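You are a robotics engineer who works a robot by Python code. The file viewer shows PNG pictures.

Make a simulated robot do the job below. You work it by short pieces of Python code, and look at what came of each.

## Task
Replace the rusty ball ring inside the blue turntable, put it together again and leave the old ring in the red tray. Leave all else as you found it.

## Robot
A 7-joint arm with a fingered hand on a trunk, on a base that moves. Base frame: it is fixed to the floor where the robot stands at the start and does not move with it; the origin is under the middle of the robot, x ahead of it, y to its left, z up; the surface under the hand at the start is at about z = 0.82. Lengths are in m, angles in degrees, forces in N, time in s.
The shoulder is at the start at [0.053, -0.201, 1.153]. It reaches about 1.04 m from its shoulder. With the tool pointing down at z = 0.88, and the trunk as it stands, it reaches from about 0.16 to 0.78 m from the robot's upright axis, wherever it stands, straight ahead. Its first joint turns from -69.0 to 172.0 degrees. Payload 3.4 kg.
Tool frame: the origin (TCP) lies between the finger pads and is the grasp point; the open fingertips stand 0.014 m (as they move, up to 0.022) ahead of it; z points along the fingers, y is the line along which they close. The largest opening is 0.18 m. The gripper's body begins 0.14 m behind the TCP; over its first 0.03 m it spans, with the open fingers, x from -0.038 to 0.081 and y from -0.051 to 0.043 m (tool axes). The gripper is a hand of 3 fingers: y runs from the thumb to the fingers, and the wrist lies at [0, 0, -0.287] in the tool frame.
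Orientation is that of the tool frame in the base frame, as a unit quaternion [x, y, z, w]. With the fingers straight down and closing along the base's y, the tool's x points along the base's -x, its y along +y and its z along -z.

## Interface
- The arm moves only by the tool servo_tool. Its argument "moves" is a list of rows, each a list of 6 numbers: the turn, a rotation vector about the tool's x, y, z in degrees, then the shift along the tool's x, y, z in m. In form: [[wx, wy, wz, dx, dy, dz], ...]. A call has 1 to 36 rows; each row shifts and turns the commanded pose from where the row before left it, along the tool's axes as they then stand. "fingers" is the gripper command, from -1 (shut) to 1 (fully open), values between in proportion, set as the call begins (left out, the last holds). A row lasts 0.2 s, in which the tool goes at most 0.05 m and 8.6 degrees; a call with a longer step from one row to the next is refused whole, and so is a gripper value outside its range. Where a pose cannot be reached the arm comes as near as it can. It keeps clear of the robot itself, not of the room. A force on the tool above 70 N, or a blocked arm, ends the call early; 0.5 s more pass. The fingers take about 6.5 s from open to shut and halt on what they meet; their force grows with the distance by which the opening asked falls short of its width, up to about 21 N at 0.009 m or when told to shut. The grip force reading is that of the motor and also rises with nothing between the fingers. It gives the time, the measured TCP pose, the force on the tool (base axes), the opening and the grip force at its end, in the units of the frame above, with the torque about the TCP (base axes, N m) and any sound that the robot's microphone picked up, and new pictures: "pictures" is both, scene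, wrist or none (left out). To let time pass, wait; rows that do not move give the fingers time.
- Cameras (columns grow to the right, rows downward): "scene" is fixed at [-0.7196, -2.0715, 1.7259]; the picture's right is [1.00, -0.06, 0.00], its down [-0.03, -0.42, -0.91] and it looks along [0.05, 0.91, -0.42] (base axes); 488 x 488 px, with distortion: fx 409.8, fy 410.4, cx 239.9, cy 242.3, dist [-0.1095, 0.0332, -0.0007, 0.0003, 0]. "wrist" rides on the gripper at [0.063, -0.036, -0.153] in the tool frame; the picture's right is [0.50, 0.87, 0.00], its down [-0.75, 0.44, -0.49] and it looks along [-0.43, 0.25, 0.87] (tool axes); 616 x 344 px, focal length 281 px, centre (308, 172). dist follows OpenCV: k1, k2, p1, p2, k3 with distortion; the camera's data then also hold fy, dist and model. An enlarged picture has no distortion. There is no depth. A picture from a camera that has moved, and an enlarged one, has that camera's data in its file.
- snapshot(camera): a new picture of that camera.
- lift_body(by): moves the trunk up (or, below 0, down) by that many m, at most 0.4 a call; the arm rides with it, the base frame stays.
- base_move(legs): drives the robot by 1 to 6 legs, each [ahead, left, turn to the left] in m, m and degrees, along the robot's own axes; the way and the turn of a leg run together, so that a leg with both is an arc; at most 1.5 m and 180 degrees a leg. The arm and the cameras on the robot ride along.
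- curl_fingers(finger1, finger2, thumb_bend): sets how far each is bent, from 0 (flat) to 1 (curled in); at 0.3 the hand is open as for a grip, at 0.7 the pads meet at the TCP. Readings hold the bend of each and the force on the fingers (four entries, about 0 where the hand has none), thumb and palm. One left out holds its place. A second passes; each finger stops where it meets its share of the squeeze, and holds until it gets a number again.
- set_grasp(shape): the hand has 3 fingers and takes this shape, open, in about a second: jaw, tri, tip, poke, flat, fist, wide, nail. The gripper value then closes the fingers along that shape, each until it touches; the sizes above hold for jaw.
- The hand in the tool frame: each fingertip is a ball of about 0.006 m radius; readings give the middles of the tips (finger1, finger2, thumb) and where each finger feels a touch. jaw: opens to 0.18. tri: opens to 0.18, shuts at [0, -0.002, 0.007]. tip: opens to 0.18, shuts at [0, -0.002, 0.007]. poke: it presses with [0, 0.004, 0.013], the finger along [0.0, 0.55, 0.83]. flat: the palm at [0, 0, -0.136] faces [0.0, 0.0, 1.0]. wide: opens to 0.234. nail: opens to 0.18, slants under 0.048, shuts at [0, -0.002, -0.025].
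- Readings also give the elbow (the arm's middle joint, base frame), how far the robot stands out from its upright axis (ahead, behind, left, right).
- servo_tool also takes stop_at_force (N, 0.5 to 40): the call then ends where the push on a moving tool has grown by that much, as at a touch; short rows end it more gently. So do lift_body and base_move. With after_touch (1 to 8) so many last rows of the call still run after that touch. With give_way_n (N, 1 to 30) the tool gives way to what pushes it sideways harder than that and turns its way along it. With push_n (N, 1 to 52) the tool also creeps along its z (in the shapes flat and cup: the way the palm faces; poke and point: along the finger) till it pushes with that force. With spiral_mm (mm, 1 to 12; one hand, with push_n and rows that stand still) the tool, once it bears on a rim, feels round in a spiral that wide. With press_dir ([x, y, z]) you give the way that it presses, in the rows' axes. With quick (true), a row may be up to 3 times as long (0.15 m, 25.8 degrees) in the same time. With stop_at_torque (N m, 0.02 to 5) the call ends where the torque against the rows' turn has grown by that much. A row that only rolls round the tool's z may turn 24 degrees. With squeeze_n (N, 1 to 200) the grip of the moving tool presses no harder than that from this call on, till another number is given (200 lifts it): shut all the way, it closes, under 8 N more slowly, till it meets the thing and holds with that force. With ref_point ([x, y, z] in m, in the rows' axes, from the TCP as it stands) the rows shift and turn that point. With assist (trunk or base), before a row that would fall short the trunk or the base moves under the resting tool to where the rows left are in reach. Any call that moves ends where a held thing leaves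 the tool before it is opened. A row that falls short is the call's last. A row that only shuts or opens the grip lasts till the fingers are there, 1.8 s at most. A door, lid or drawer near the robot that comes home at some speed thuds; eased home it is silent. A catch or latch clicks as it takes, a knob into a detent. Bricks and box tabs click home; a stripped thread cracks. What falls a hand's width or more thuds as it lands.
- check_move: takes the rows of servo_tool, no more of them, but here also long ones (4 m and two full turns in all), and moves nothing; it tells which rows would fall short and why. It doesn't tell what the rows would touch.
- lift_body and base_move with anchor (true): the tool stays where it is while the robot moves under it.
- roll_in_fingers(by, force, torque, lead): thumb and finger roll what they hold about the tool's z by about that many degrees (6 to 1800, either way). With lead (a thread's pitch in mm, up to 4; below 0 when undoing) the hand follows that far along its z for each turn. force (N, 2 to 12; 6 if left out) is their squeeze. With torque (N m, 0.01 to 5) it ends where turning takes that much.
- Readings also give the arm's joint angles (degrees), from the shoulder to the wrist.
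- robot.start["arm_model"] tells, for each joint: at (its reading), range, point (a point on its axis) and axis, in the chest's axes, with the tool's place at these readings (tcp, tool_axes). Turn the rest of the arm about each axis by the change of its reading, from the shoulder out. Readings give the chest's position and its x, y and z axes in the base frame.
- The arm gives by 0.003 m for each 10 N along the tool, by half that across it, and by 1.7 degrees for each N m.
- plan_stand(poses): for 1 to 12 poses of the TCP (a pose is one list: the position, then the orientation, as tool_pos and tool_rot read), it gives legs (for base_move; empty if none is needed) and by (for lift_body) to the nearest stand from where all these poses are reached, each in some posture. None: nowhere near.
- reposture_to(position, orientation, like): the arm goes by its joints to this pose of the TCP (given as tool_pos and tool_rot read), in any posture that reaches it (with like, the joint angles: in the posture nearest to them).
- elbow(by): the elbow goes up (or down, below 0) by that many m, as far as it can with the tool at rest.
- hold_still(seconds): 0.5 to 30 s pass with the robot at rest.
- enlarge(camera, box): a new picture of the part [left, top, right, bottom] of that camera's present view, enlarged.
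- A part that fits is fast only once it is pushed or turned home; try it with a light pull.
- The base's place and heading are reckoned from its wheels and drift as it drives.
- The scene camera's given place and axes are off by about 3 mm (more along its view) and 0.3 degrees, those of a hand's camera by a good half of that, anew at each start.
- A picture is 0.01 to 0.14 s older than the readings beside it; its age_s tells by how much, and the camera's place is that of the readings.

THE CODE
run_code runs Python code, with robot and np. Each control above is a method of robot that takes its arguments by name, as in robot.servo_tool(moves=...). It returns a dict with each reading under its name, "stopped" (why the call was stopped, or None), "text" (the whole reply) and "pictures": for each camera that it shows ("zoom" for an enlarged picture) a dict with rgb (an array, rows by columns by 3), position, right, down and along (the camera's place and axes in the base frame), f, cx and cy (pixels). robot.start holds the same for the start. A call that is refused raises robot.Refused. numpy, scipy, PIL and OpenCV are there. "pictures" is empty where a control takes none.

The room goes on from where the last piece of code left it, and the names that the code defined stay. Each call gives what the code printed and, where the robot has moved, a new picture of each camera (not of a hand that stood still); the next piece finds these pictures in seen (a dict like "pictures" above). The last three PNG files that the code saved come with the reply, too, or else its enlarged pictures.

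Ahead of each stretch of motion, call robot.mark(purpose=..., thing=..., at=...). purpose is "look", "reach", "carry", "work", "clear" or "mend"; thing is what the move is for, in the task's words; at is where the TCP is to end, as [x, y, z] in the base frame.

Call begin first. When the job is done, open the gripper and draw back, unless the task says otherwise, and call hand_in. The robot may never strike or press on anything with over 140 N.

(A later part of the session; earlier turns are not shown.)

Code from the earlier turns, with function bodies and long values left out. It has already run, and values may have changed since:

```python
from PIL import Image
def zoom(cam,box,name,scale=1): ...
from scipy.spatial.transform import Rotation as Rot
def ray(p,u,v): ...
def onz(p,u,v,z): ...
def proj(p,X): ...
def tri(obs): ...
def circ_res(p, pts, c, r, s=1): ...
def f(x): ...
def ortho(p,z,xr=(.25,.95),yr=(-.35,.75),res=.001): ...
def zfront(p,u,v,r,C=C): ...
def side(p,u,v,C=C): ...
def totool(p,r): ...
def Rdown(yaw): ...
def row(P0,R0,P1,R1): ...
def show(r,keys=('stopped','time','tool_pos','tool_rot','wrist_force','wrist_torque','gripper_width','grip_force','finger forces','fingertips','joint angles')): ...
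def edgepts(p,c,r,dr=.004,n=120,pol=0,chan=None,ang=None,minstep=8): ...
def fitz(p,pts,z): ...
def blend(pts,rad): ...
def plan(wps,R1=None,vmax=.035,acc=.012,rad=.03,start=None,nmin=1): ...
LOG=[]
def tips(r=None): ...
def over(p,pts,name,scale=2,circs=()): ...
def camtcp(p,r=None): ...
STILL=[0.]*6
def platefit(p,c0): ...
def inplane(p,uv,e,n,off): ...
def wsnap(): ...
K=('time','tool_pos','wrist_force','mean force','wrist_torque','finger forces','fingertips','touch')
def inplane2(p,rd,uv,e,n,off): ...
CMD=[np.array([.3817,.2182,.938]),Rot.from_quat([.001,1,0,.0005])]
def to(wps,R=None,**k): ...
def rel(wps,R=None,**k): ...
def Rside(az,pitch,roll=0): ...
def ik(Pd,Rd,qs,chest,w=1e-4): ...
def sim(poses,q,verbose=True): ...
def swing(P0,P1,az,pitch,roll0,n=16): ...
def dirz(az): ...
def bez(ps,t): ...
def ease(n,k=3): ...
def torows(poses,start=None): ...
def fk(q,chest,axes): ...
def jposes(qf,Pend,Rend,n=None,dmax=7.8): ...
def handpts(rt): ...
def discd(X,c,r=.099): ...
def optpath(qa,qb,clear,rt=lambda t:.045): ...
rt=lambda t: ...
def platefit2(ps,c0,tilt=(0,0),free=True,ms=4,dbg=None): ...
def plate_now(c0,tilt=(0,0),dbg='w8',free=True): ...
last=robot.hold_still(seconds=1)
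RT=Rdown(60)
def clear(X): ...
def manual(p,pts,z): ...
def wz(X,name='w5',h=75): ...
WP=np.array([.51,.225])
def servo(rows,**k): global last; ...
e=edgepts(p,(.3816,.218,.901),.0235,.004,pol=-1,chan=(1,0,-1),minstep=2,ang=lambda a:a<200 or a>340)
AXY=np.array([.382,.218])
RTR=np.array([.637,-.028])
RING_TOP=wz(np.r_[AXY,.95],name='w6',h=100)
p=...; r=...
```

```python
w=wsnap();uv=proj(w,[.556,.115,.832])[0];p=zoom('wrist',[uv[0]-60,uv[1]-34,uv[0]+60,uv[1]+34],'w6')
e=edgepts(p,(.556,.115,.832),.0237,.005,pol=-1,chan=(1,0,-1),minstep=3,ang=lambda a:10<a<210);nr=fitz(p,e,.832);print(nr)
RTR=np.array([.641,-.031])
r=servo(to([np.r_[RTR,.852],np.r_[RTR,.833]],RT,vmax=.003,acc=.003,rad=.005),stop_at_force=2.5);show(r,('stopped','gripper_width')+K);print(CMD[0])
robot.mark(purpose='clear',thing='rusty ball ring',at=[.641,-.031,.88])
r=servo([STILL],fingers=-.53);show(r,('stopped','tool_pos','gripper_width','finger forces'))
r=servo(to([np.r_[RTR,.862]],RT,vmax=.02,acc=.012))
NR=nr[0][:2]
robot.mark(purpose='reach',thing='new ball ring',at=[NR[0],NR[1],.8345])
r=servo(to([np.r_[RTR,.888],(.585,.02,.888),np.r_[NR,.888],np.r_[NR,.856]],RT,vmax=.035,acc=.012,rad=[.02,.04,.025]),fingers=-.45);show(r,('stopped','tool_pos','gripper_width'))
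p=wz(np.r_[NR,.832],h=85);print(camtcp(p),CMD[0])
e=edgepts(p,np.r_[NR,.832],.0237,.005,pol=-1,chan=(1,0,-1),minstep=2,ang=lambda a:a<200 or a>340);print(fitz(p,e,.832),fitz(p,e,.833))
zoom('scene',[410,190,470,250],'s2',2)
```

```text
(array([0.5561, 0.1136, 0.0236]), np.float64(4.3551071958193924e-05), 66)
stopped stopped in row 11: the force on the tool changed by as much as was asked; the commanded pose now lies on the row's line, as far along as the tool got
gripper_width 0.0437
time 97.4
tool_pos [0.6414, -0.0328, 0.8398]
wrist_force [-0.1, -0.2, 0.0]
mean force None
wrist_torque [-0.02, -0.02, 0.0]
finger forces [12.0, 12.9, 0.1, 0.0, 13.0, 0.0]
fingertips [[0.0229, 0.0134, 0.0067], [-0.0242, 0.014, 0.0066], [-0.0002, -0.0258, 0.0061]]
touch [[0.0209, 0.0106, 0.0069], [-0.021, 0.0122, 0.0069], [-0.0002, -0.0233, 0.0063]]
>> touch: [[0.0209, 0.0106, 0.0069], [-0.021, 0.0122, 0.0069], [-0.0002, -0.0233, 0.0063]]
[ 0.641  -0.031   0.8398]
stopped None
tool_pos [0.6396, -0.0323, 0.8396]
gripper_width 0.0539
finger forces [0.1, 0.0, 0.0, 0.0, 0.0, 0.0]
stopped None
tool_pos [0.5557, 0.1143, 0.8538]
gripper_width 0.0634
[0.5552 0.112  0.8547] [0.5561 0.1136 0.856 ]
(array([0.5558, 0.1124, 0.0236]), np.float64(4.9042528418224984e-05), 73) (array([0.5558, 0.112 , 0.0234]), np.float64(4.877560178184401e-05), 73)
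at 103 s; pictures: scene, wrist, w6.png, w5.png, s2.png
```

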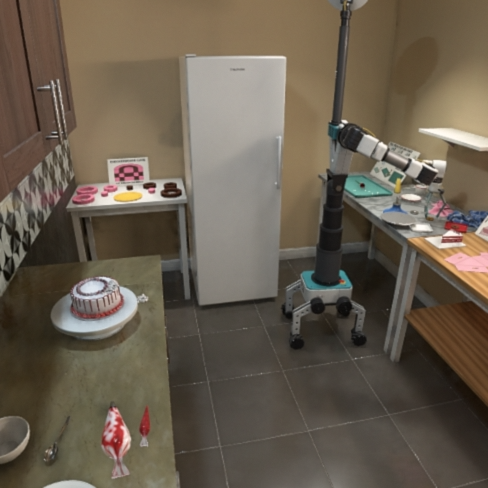

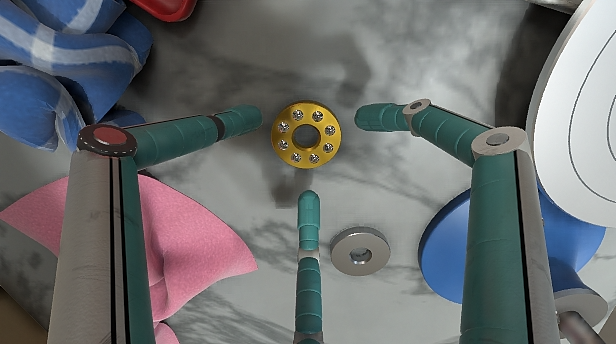

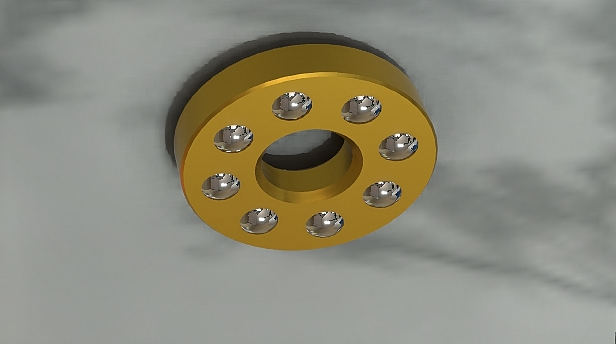

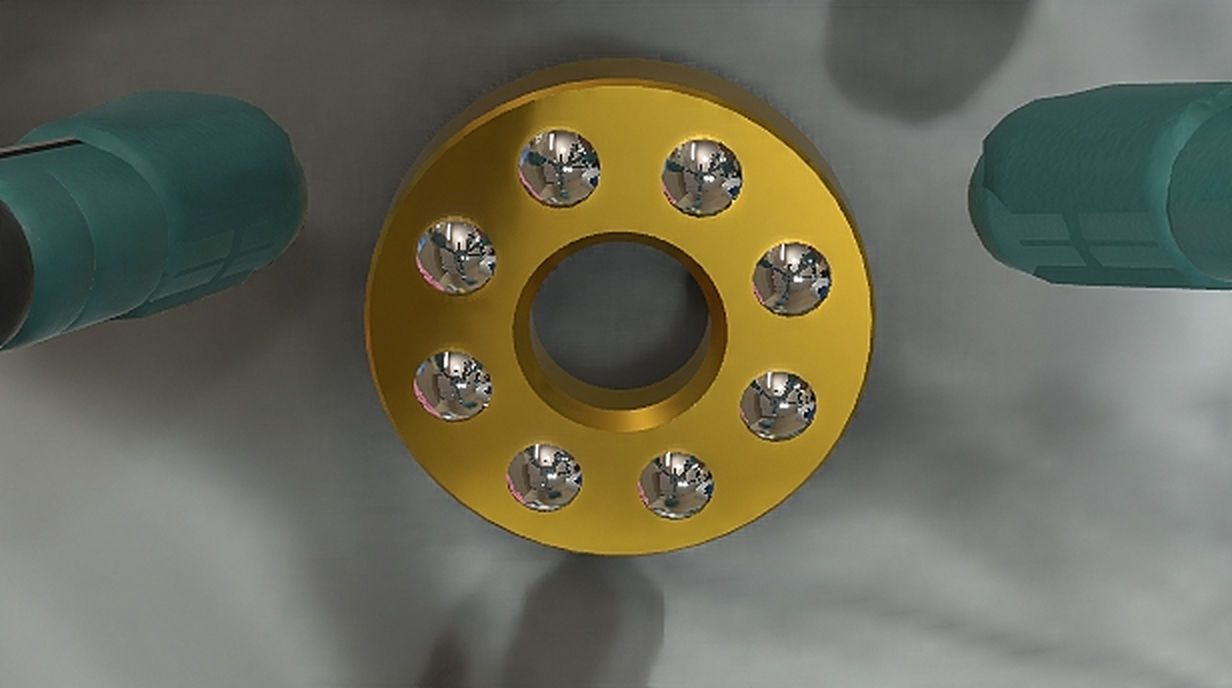

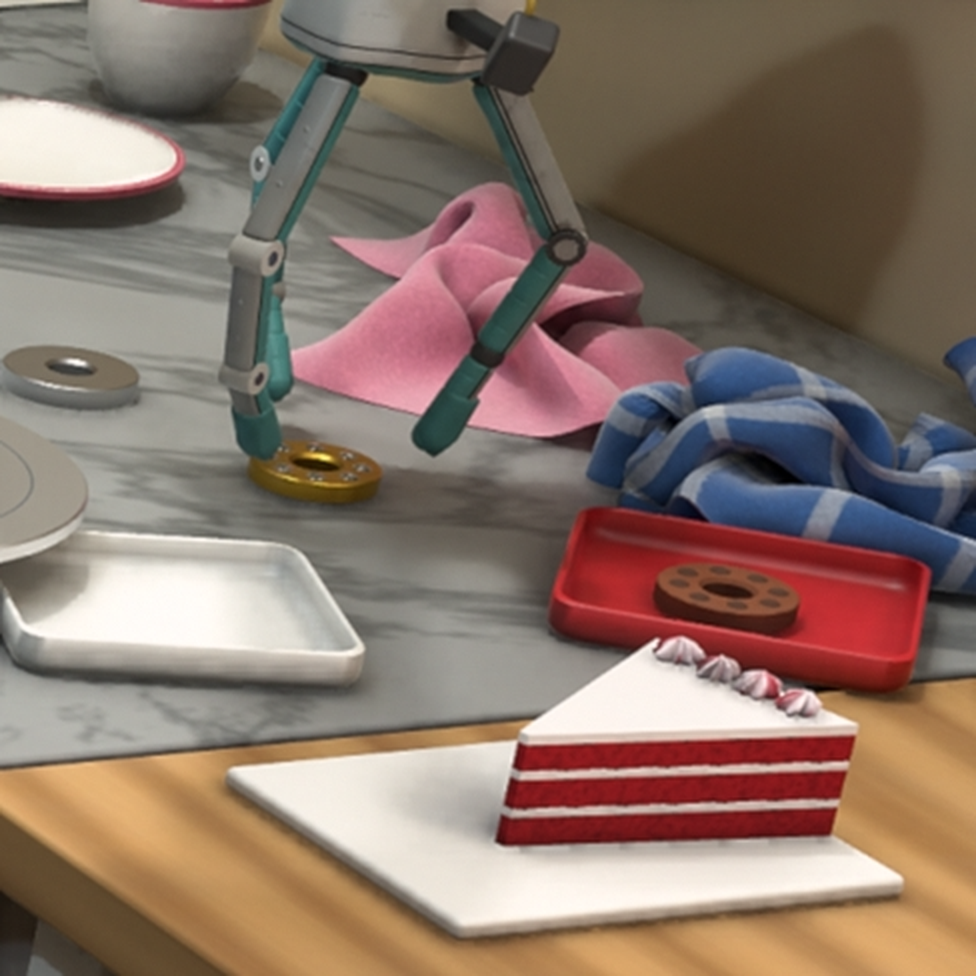

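```python
NR=CMD[0][:2]+[.0003,0]
r=servo(to([np.r_[NR,.8348]],RT,vmax=.005,acc=.003),stop_at_force=4);show(r,('stopped','tool_pos','finger forces','wrist_force'))
r=servo([STILL]*3,fingers=-.75,squeeze_n=14);show(r,('stopped','gripper_width','grip_force')+K)
p=wz(np.r_[NR,.832],h=100)
zoom('scene',[410,200,444,234],'s2',2)
```

```text
stopped None
tool_pos [0.5568, 0.1136, 0.8351]
finger forces [0.0, 0.0, 0.0, 0.0, 0.0, 0.0]
wrist_force [-0.5, -0.3, 0.8]
stopped None
gripper_width 0.0431
grip_force 13.6
time 105.7
tool_pos [0.5566, 0.1136, 0.835]
wrist_force [-0.8, 0.5, 0.4]
mean force [0.23, 0.0, 0.41]
wrist_torque [0.02, 0.04, 0.03]
finger forces [11.7, 12.9, 0.1, 0.1, 13.1, 0.0]
fingertips [[0.0229, 0.0143, 0.0065], [-0.0243, 0.0155, 0.0073], [0.0004, -0.0257, 0.0054]]
touch [[0.0197, 0.0113, 0.007], [-0.0206, 0.0131, 0.0067], [-0.0001, -0.0216, 0.007]]
>> touch: [[0.0197, 0.0113, 0.007], [-0.0206, 0.0131, 0.0067], [-0.0001, -0.0216, 0.007]]
at 106 s; pictures: scene, wrist, w5.png, s2.png
```

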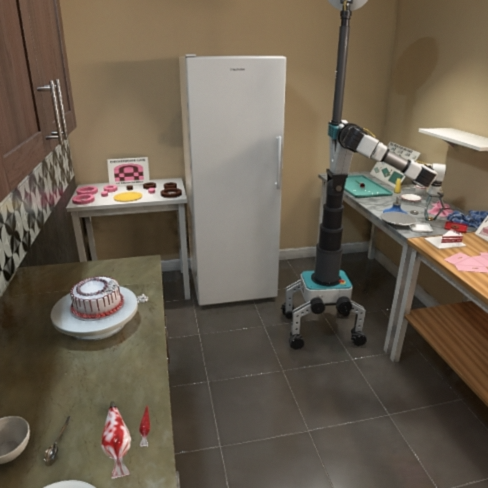

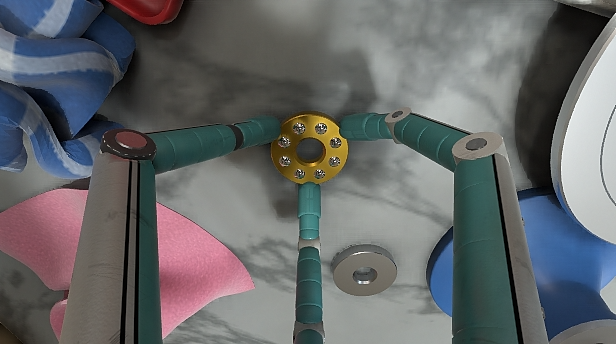

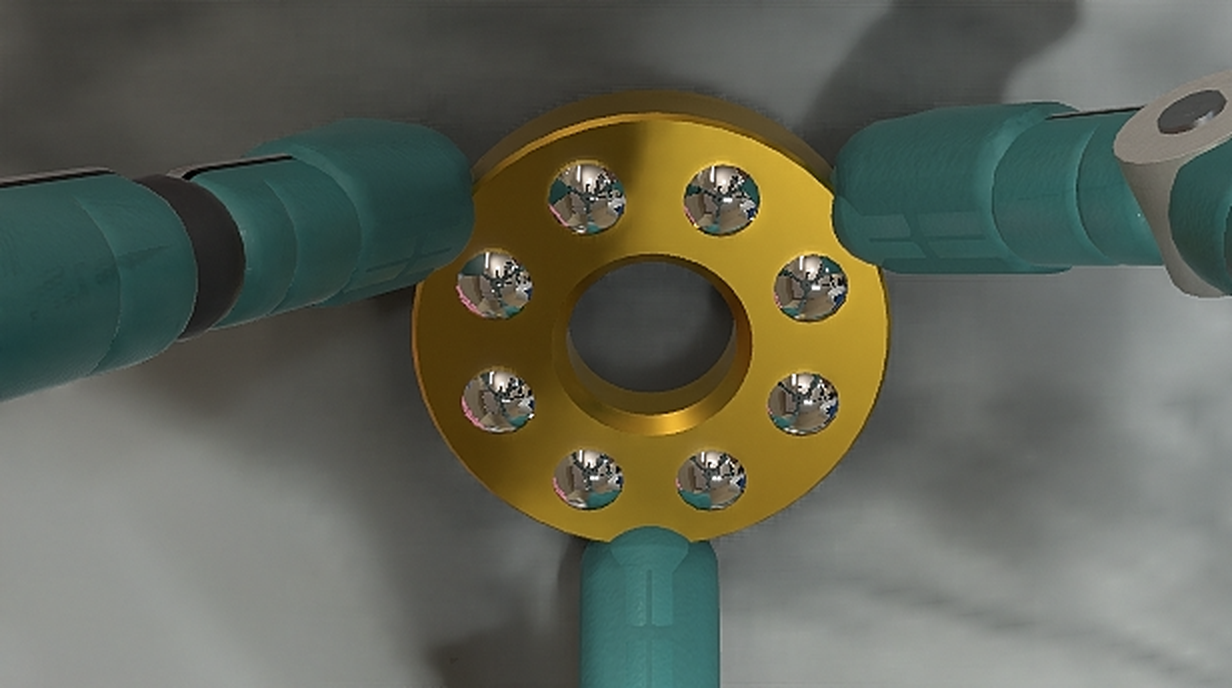

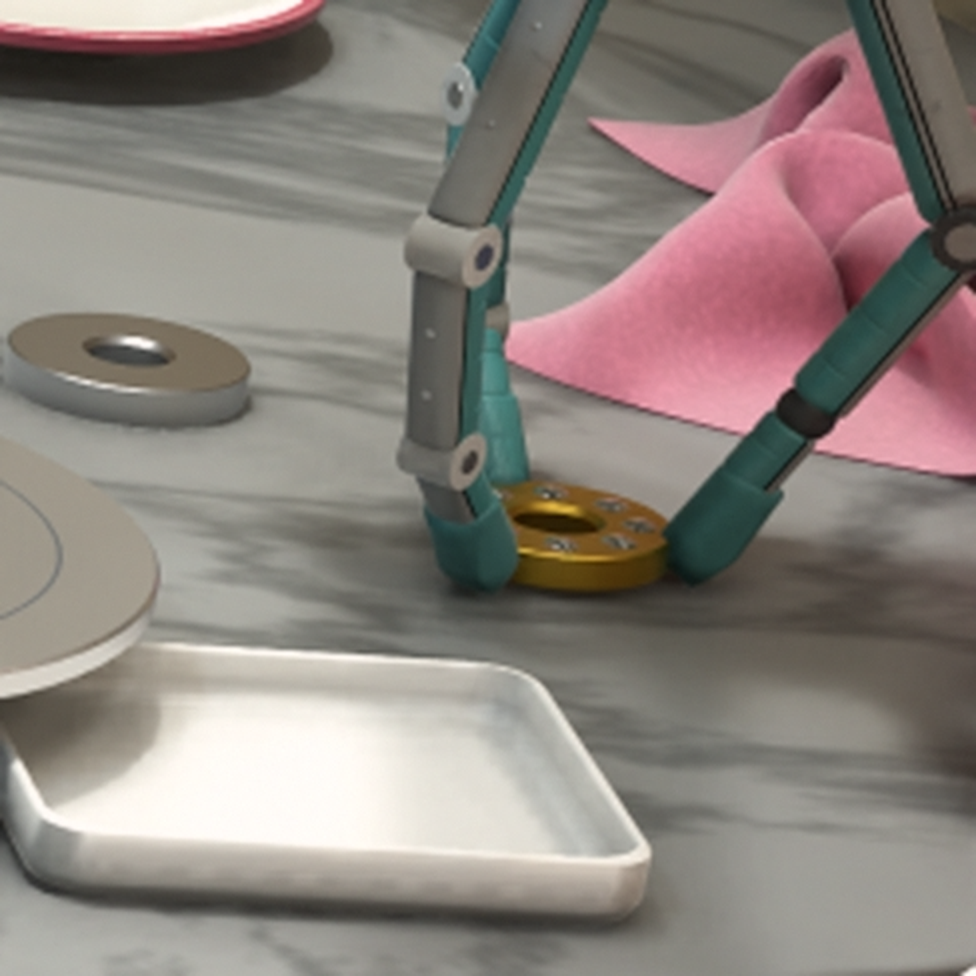

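```python
robot.mark(purpose='carry',thing='new ball ring',at=[.382,.218,.904])
r=servo(to([np.r_[NR,.85]],RT,vmax=.008,acc=.006));show(r,('stopped','gripper_width','finger forces','touch'))
if not r['stopped'] and min(r['finger forces'][i] for i in(0,1,4))>6:
    r=servo(to([np.r_[NR,.885],(.46,.17,.972),np.r_[AXY,.972],np.r_[AXY,.955]],RT,vmax=.03,acc=.01,rad=[.025,.04,.015])+[STILL]);show(r,('stopped','gripper_width')+K)
    p=wz(np.r_[AXY,.95],h=100);print(camtcp(p))
    ps=zoom('scene',[380,180,414,214],'s2',2)
    Image.fromarray(RING_TOP['rgb']).resize((1232,688),Image.LANCZOS).save('w6.png')
```

```text
stopped None
gripper_width 0.0428
finger forces [11.8, 12.3, 0.0, 0.0, 13.1, 0.0]
touch [[0.0199, 0.0127, 0.0075], [-0.0211, 0.0135, 0.0065], [0.0003, -0.0225, 0.0066]]
>> touch: [[0.0199, 0.0127, 0.0075], [-0.0211, 0.0135, 0.0065], [0.0003, -0.0225, 0.0066]]
stopped None
gripper_width 0.043
time 109.4
tool_pos [0.3809, 0.2182, 0.954]
wrist_force [0.7, 0.7, -1.6]
mean force None
wrist_torque [-0.02, -0.01, -0.02]
finger forces [12.5, 12.9, 0.0, 0.1, 12.3, 0.0]
fingertips [[0.0229, 0.0143, 0.0065], [-0.0236, 0.0144, 0.0072], [-0.0002, -0.0259, 0.0069]]
touch [[0.0203, 0.0102, 0.0072], [-0.021, 0.0127, 0.0079], [0.0004, -0.0233, 0.0077]]
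>> touch: [[0.0203, 0.0102, 0.0072], [-0.021, 0.0127, 0.0079], [0.0004, -0.0233, 0.0077]]
[0.3821 0.2192 0.955 ]
at 109 s; pictures: scene, wrist, w5.png, s2.png, w6.png
```

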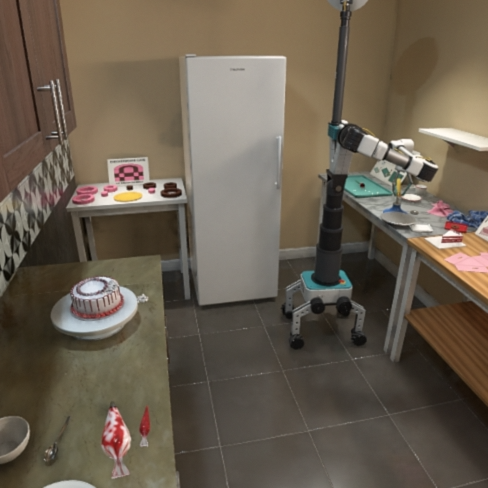

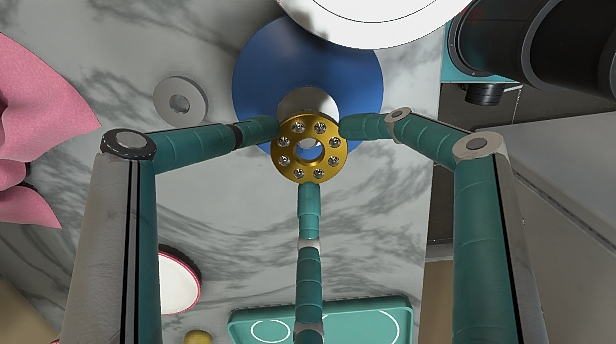

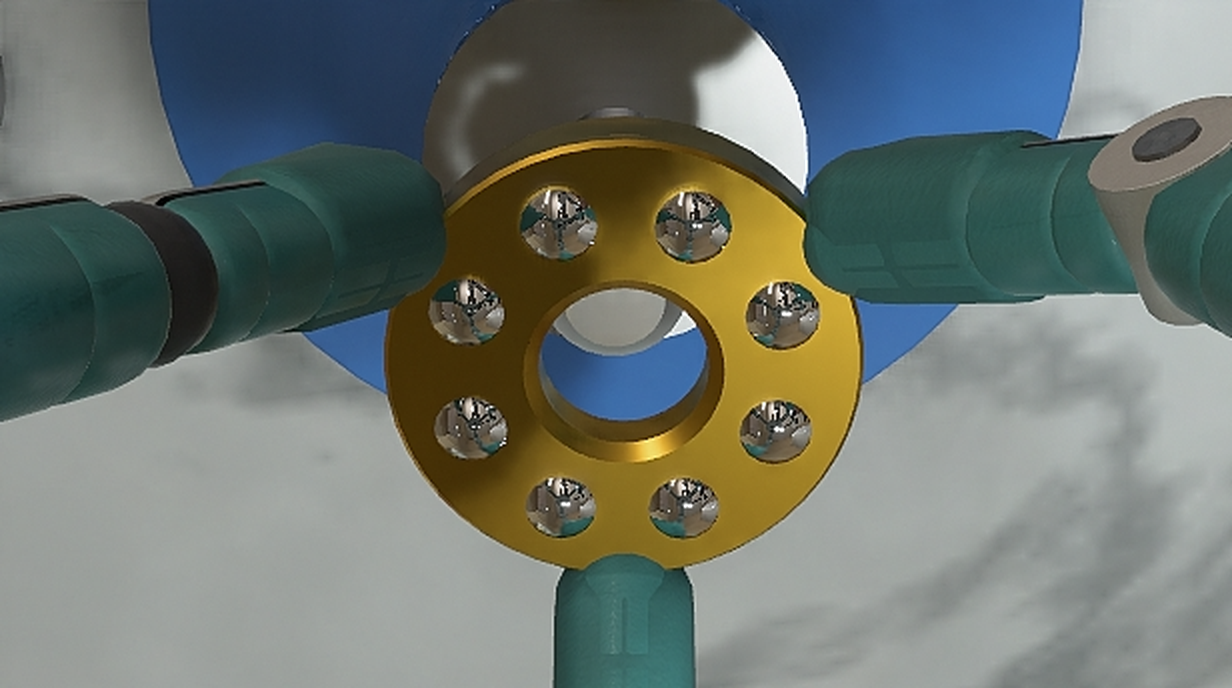

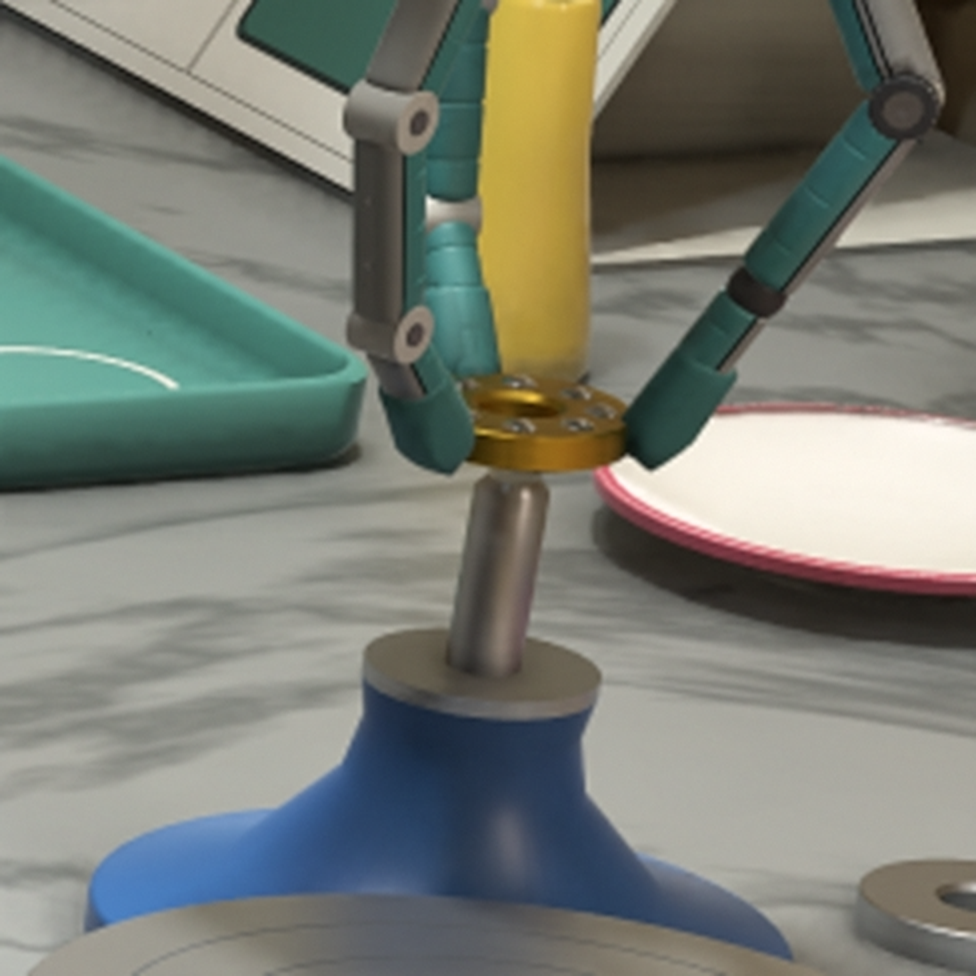

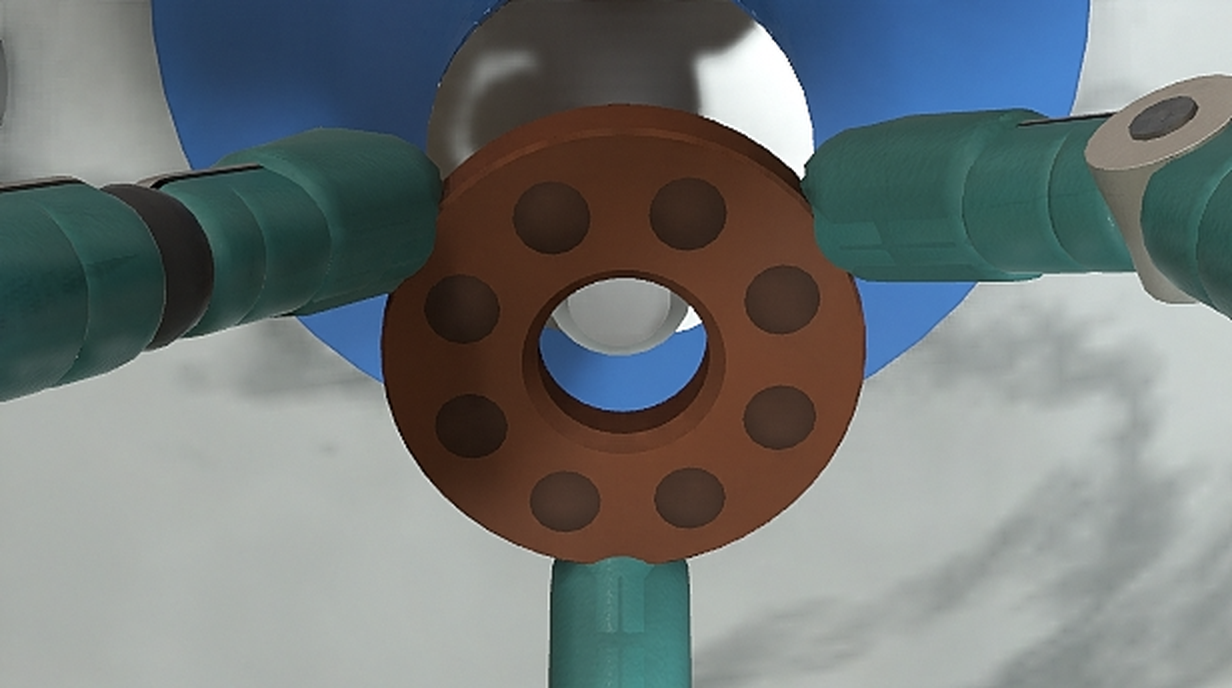

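```python
def fitr(p,pts,r,z0):
    pts=np.array(pts)/2;a=fitz(p,pts,z0)[0];zc=p['position'][2];z=zc-(zc-z0)*r/a[2];return np.r_[fitz(p,pts,z)[0][:2],z]
e=edgepts(p,(.382,.2195,.951),.0237,.004,pol=-1,chan=(1,0,-1),minstep=3,ang=lambda a:a<65 or 115<a<185 or a>355)
print('ring',fitr(p,e*2,.0236,.951))
print('hole',fitr(p,[(524,365),(552,306),(624,280),(696,306),(724,365),(695,438),(624,463),(553,438)],.0099,.951))
e=edgepts(p,(.382,.219,.8915),.0248,.003,minstep=3,ang=lambda a:185<a<235);print(len(e))
print('seat',manual(p,[(422,150),(432,95),(460,45),(500,8),(738,5),(775,50),(800,105),(808,160)],.8915))
print('spindle',manual(p,[(557,322),(575,342),(595,352),(617,356),(640,352),(660,341),(677,321)],.933))
print('old',fitr(RING_TOP,[(381,345),(400,440),(460,515),(540,557),(700,557),(790,513),(845,440),(866,345)],.0236,.951),manual(RING_TOP,[(555,316),(575,341),(597,352),(620,355),(645,350),(668,335),(686,312)],.933))
```

```text
ring [0.3813 0.2195 0.953 ]
hole [0.3812 0.2192 0.9547]
15
seat (array([0.3821, 0.2191, 0.025 ]), np.float64(7.567813300310942e-05), 8)
spindle (array([0.3819, 0.2197, 0.0073]), np.float64(1.3523473682687352e-05), 7)
old [0.3813 0.2183 0.9543] (array([0.3817, 0.2195, 0.0076]), np.float64(4.5874571211801385e-05), 7)
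at 109 s; pictures: none, as the robot has not moved
```

```python
A2=AXY+[.0006,0]
r=servo(to([np.r_[A2,.951],np.r_[A2,.901]],RT,vmax=.004,acc=.002,rad=.002),stop_at_force=3);show(r,('stopped','gripper_width')+K);print(CMD[0])
p=wz(np.r_[AXY,.9],h=100);print(camtcp(p))
ps=zoom('scene',[380,180,414,214],'s2',2)
```

```text
stopped stopped in row 16: the force on the tool changed by as much as was asked; the commanded pose now lies on the row's line, as far along as the tool got
gripper_width 0.0431
time 113.2
tool_pos [0.382, 0.2161, 0.9046]
wrist_force [-0.1, -0.5, 0.6]
mean force None
wrist_torque [-0.01, 0.01, 0.0]
finger forces [12.6, 13.2, 0.0, 0.0, 12.7, 0.1]
fingertips [[0.0232, 0.0132, 0.0066], [-0.0236, 0.0144, 0.0072], [-0.0002, -0.0259, 0.0069]]
touch [[0.0207, 0.0111, 0.0073], [-0.0212, 0.0126, 0.0067], [0.0001, -0.0229, 0.0071]]
>> touch: [[0.0207, 0.0111, 0.0073], [-0.0212, 0.0126, 0.0067], [0.0001, -0.0229, 0.0071]]
[0.3826 0.218  0.9046]
[0.3833 0.2156 0.905 ]
at 113 s; pictures: scene, wrist, w5.png, s2.png
```

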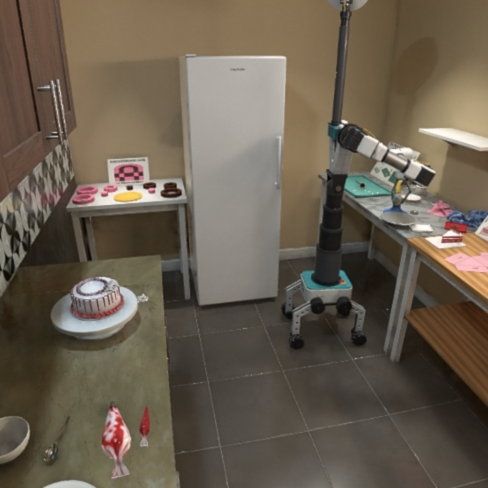

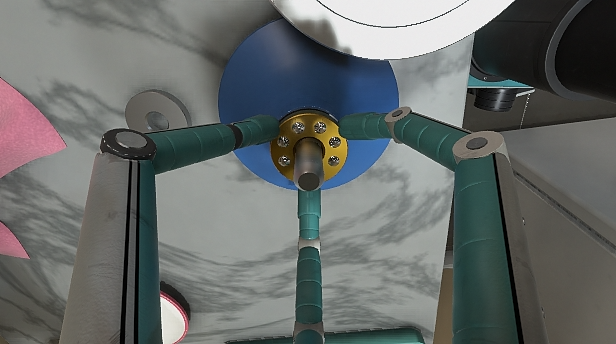

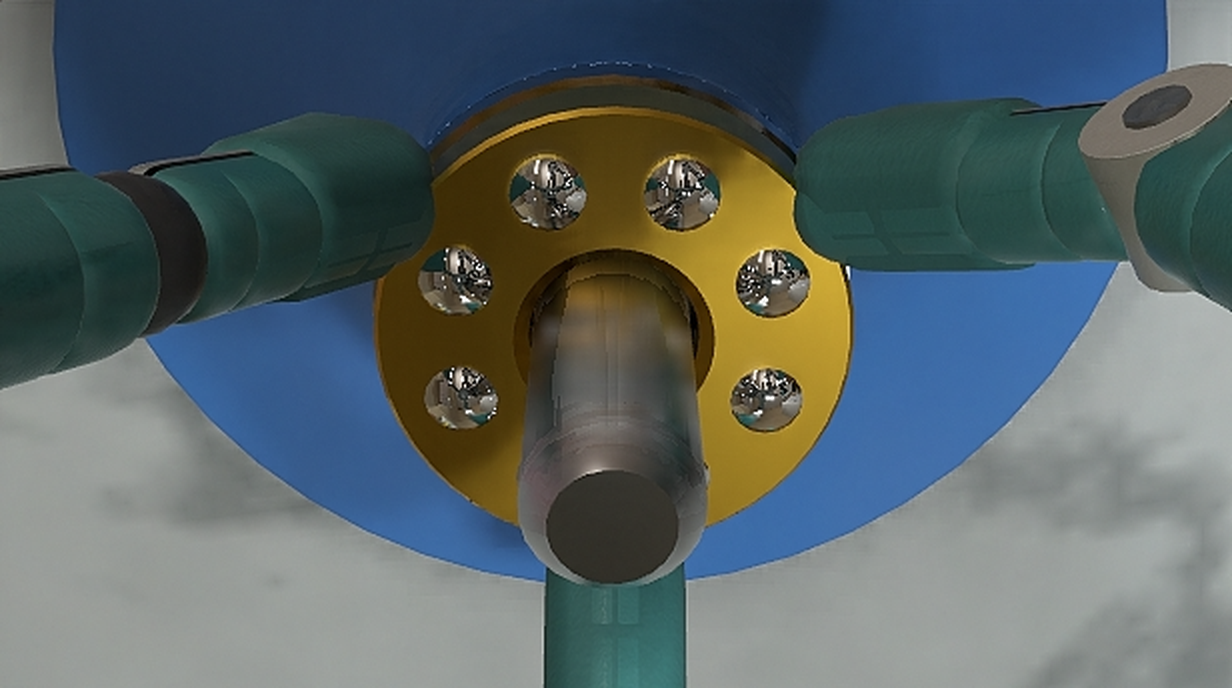

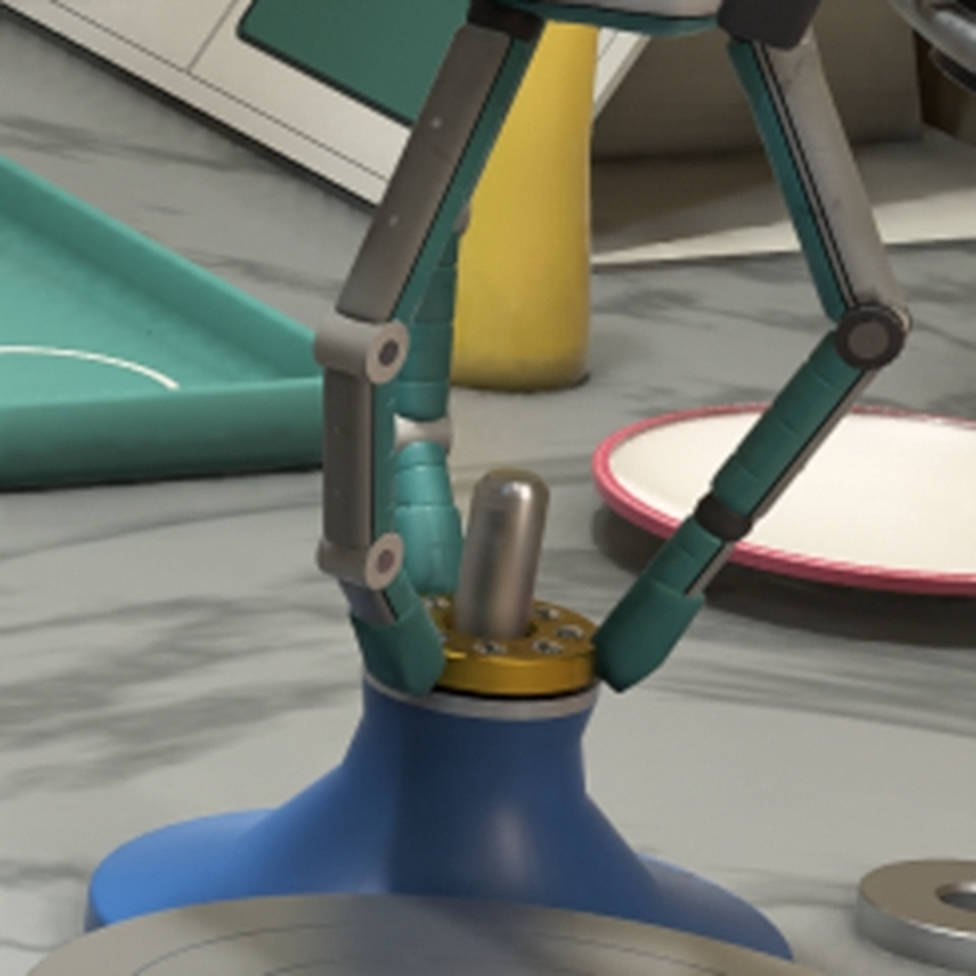

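```python
p=wz([.51,.225,.83],name='w6',h=70)
e=edgepts(p,(.51,.226,.8305),.0258,.004,minstep=1.5,ang=lambda a:a<40 or a>290 or 110<a<130);print(fitz(p,e,.8305))
robot.mark(purpose='clear',thing='new ball ring',at=[.382,.218,.97])
r=servo([STILL],fingers=-.42);show(r,('stopped','gripper_width','finger forces'))
robot.mark(purpose='reach',thing='washer',at=[.51,.225,.834])
r=servo(to([np.r_[A2,.972],np.r_[WP,.955],np.r_[WP,.856]],RT,vmax=.035,acc=.012,rad=[.018,.07]));show(r,('stopped','tool_pos','gripper_width'))
p=wz(np.r_[WP,.83],h=85);print(camtcp(p),CMD[0])
e=edgepts(p,np.r_[WP,.8305],.0258,.004,minstep=1.5,ang=lambda a:a<195 or a>345);print(fitz(p,e,.8305))
over(p,[],'w5',2,[(np.r_[fitz(p,e,.8305)[0][:2],.8305],.0259)])
zoom('scene',[380,180,434,234],'s2',2)
```

```text
(array([0.5089, 0.2239, 0.0274]), np.float64(0.0001397616494958672), 38)
stopped None
gripper_width 0.0681
finger forces [0.1, 0.1, 0.0, 0.0, 0.0, 0.0]
stopped None
tool_pos [0.5091, 0.2231, 0.8554]
gripper_width 0.068
[0.5091 0.223  0.8561] [0.51  0.225 0.856]
(array([0.509 , 0.2246, 0.0258]), np.float64(8.505618816271113e-05), 70)
at 117 s; pictures: scene, wrist, w6.png, w5.png, s2.png
```

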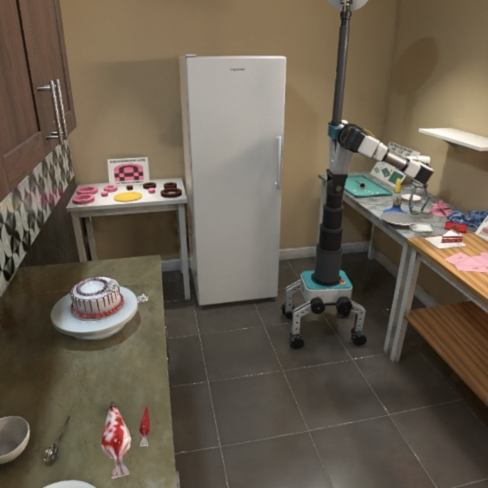

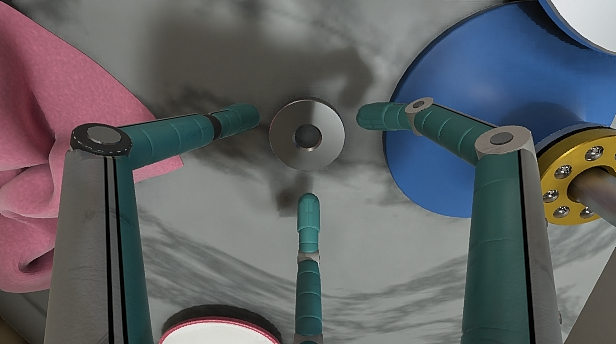

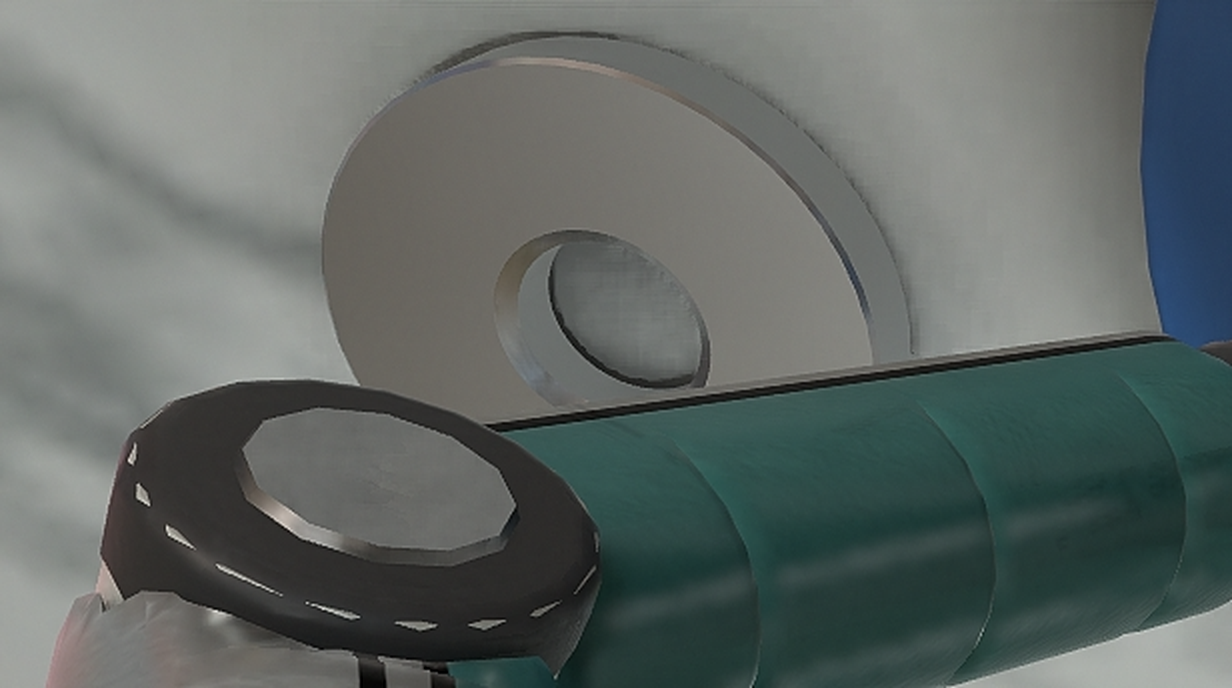

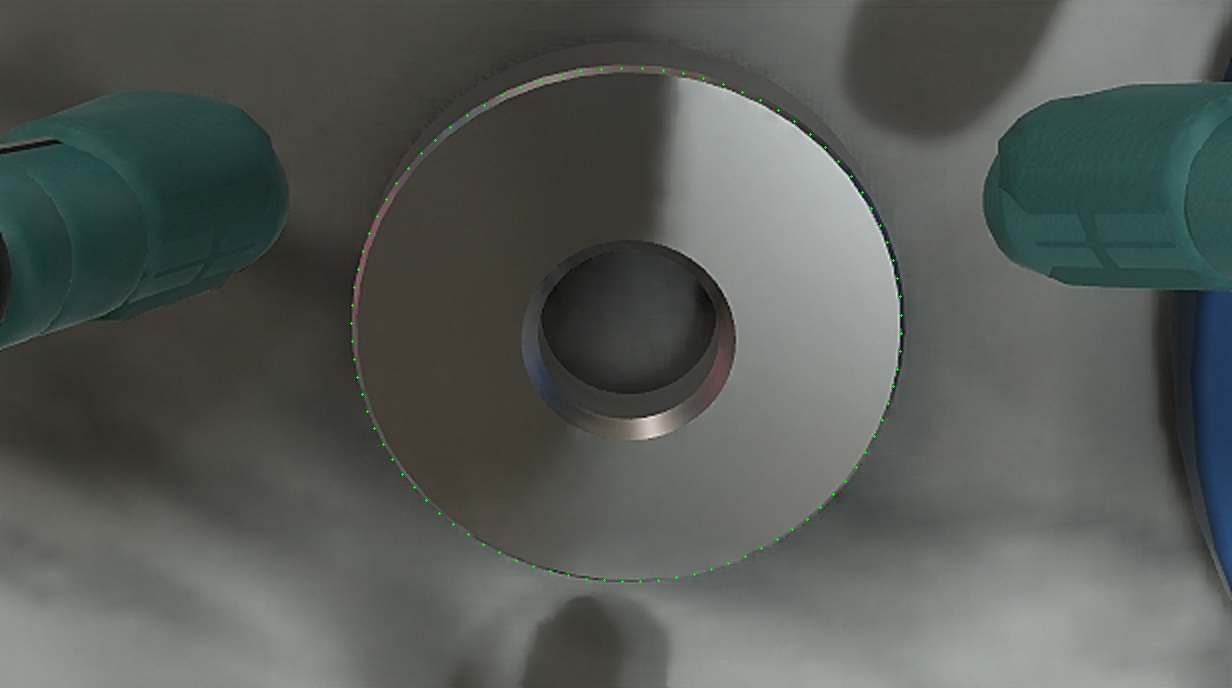

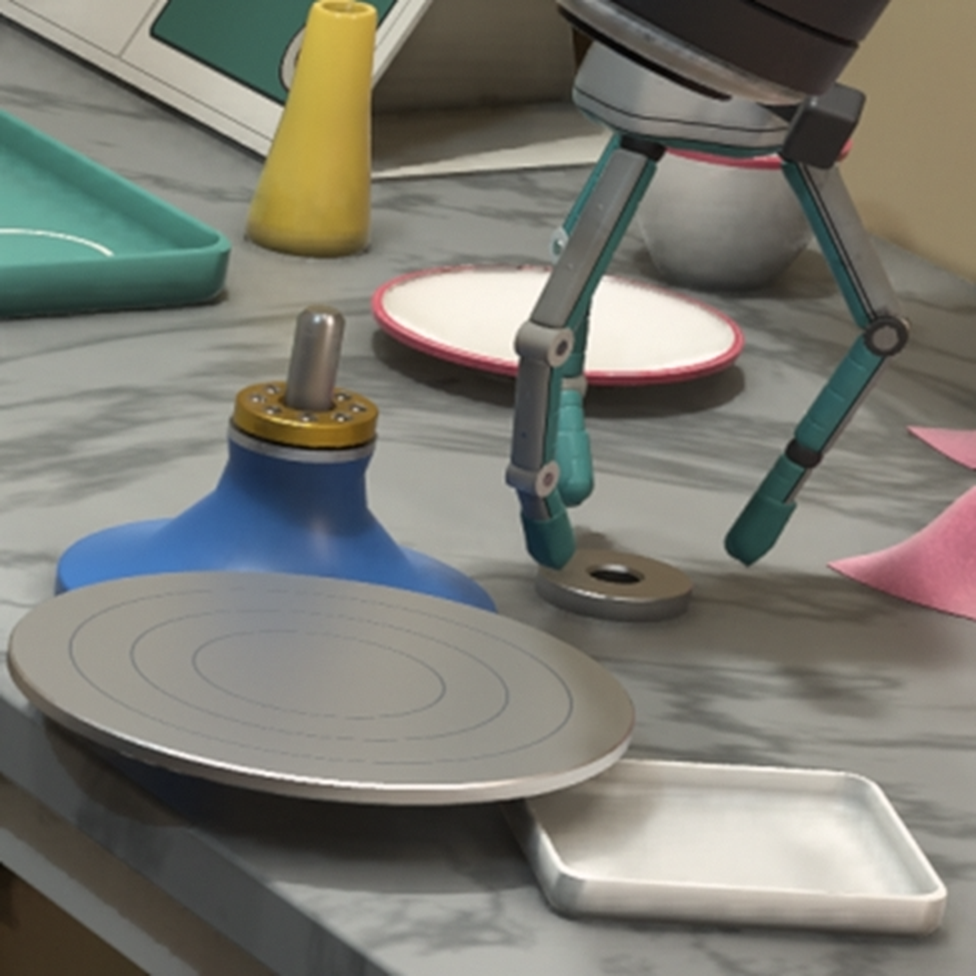

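```python
W2P=WP+[.0003,.0008]
r=servo(to([np.r_[W2P,.8333]],RT,vmax=.005,acc=.003),stop_at_force=7);show(r,('stopped','tool_pos','finger forces','wrist_force'))
r=servo([STILL]*3,fingers=-.72,squeeze_n=14);show(r,('stopped','gripper_width','grip_force')+K)
p=wz(np.r_[WP,.832],h=100)
zoom('scene',[400,190,434,224],'s2',2)
```

```text
stopped None
tool_pos [0.5098, 0.2265, 0.8332]
finger forces [3.0, 2.8, 0.1, 0.0, 0.1, 0.0]
wrist_force [0.6, 0.1, 5.8]
>> touch: [[0.0347, 0.0203, 0.0133], [-0.035, 0.0202, 0.0138], -]
stopped None
gripper_width 0.0485
grip_force 13.8
time 120.3
tool_pos [0.5094, 0.2263, 0.8328]
wrist_force [-1.3, 0.2, 3.8]
mean force [-0.82, -0.1, 5.52]
wrist_torque [-0.01, 0.12, -0.02]
finger forces [14.6, 12.5, 0.0, 0.0, 11.7, 0.0]
fingertips [[0.0266, 0.0152, 0.0063], [-0.0247, 0.0147, 0.0061], [-0.0001, -0.0271, 0.0063]]
touch [[0.0244, 0.0136, 0.0082], [-0.0221, 0.0135, 0.0067], [-0.0011, -0.0232, 0.0057]]
>> touch: [[0.0244, 0.0136, 0.0082], [-0.0221, 0.0135, 0.0067], [-0.0011, -0.0232, 0.0057]]
at 120 s; pictures: scene, wrist, w5.png, s2.png
```

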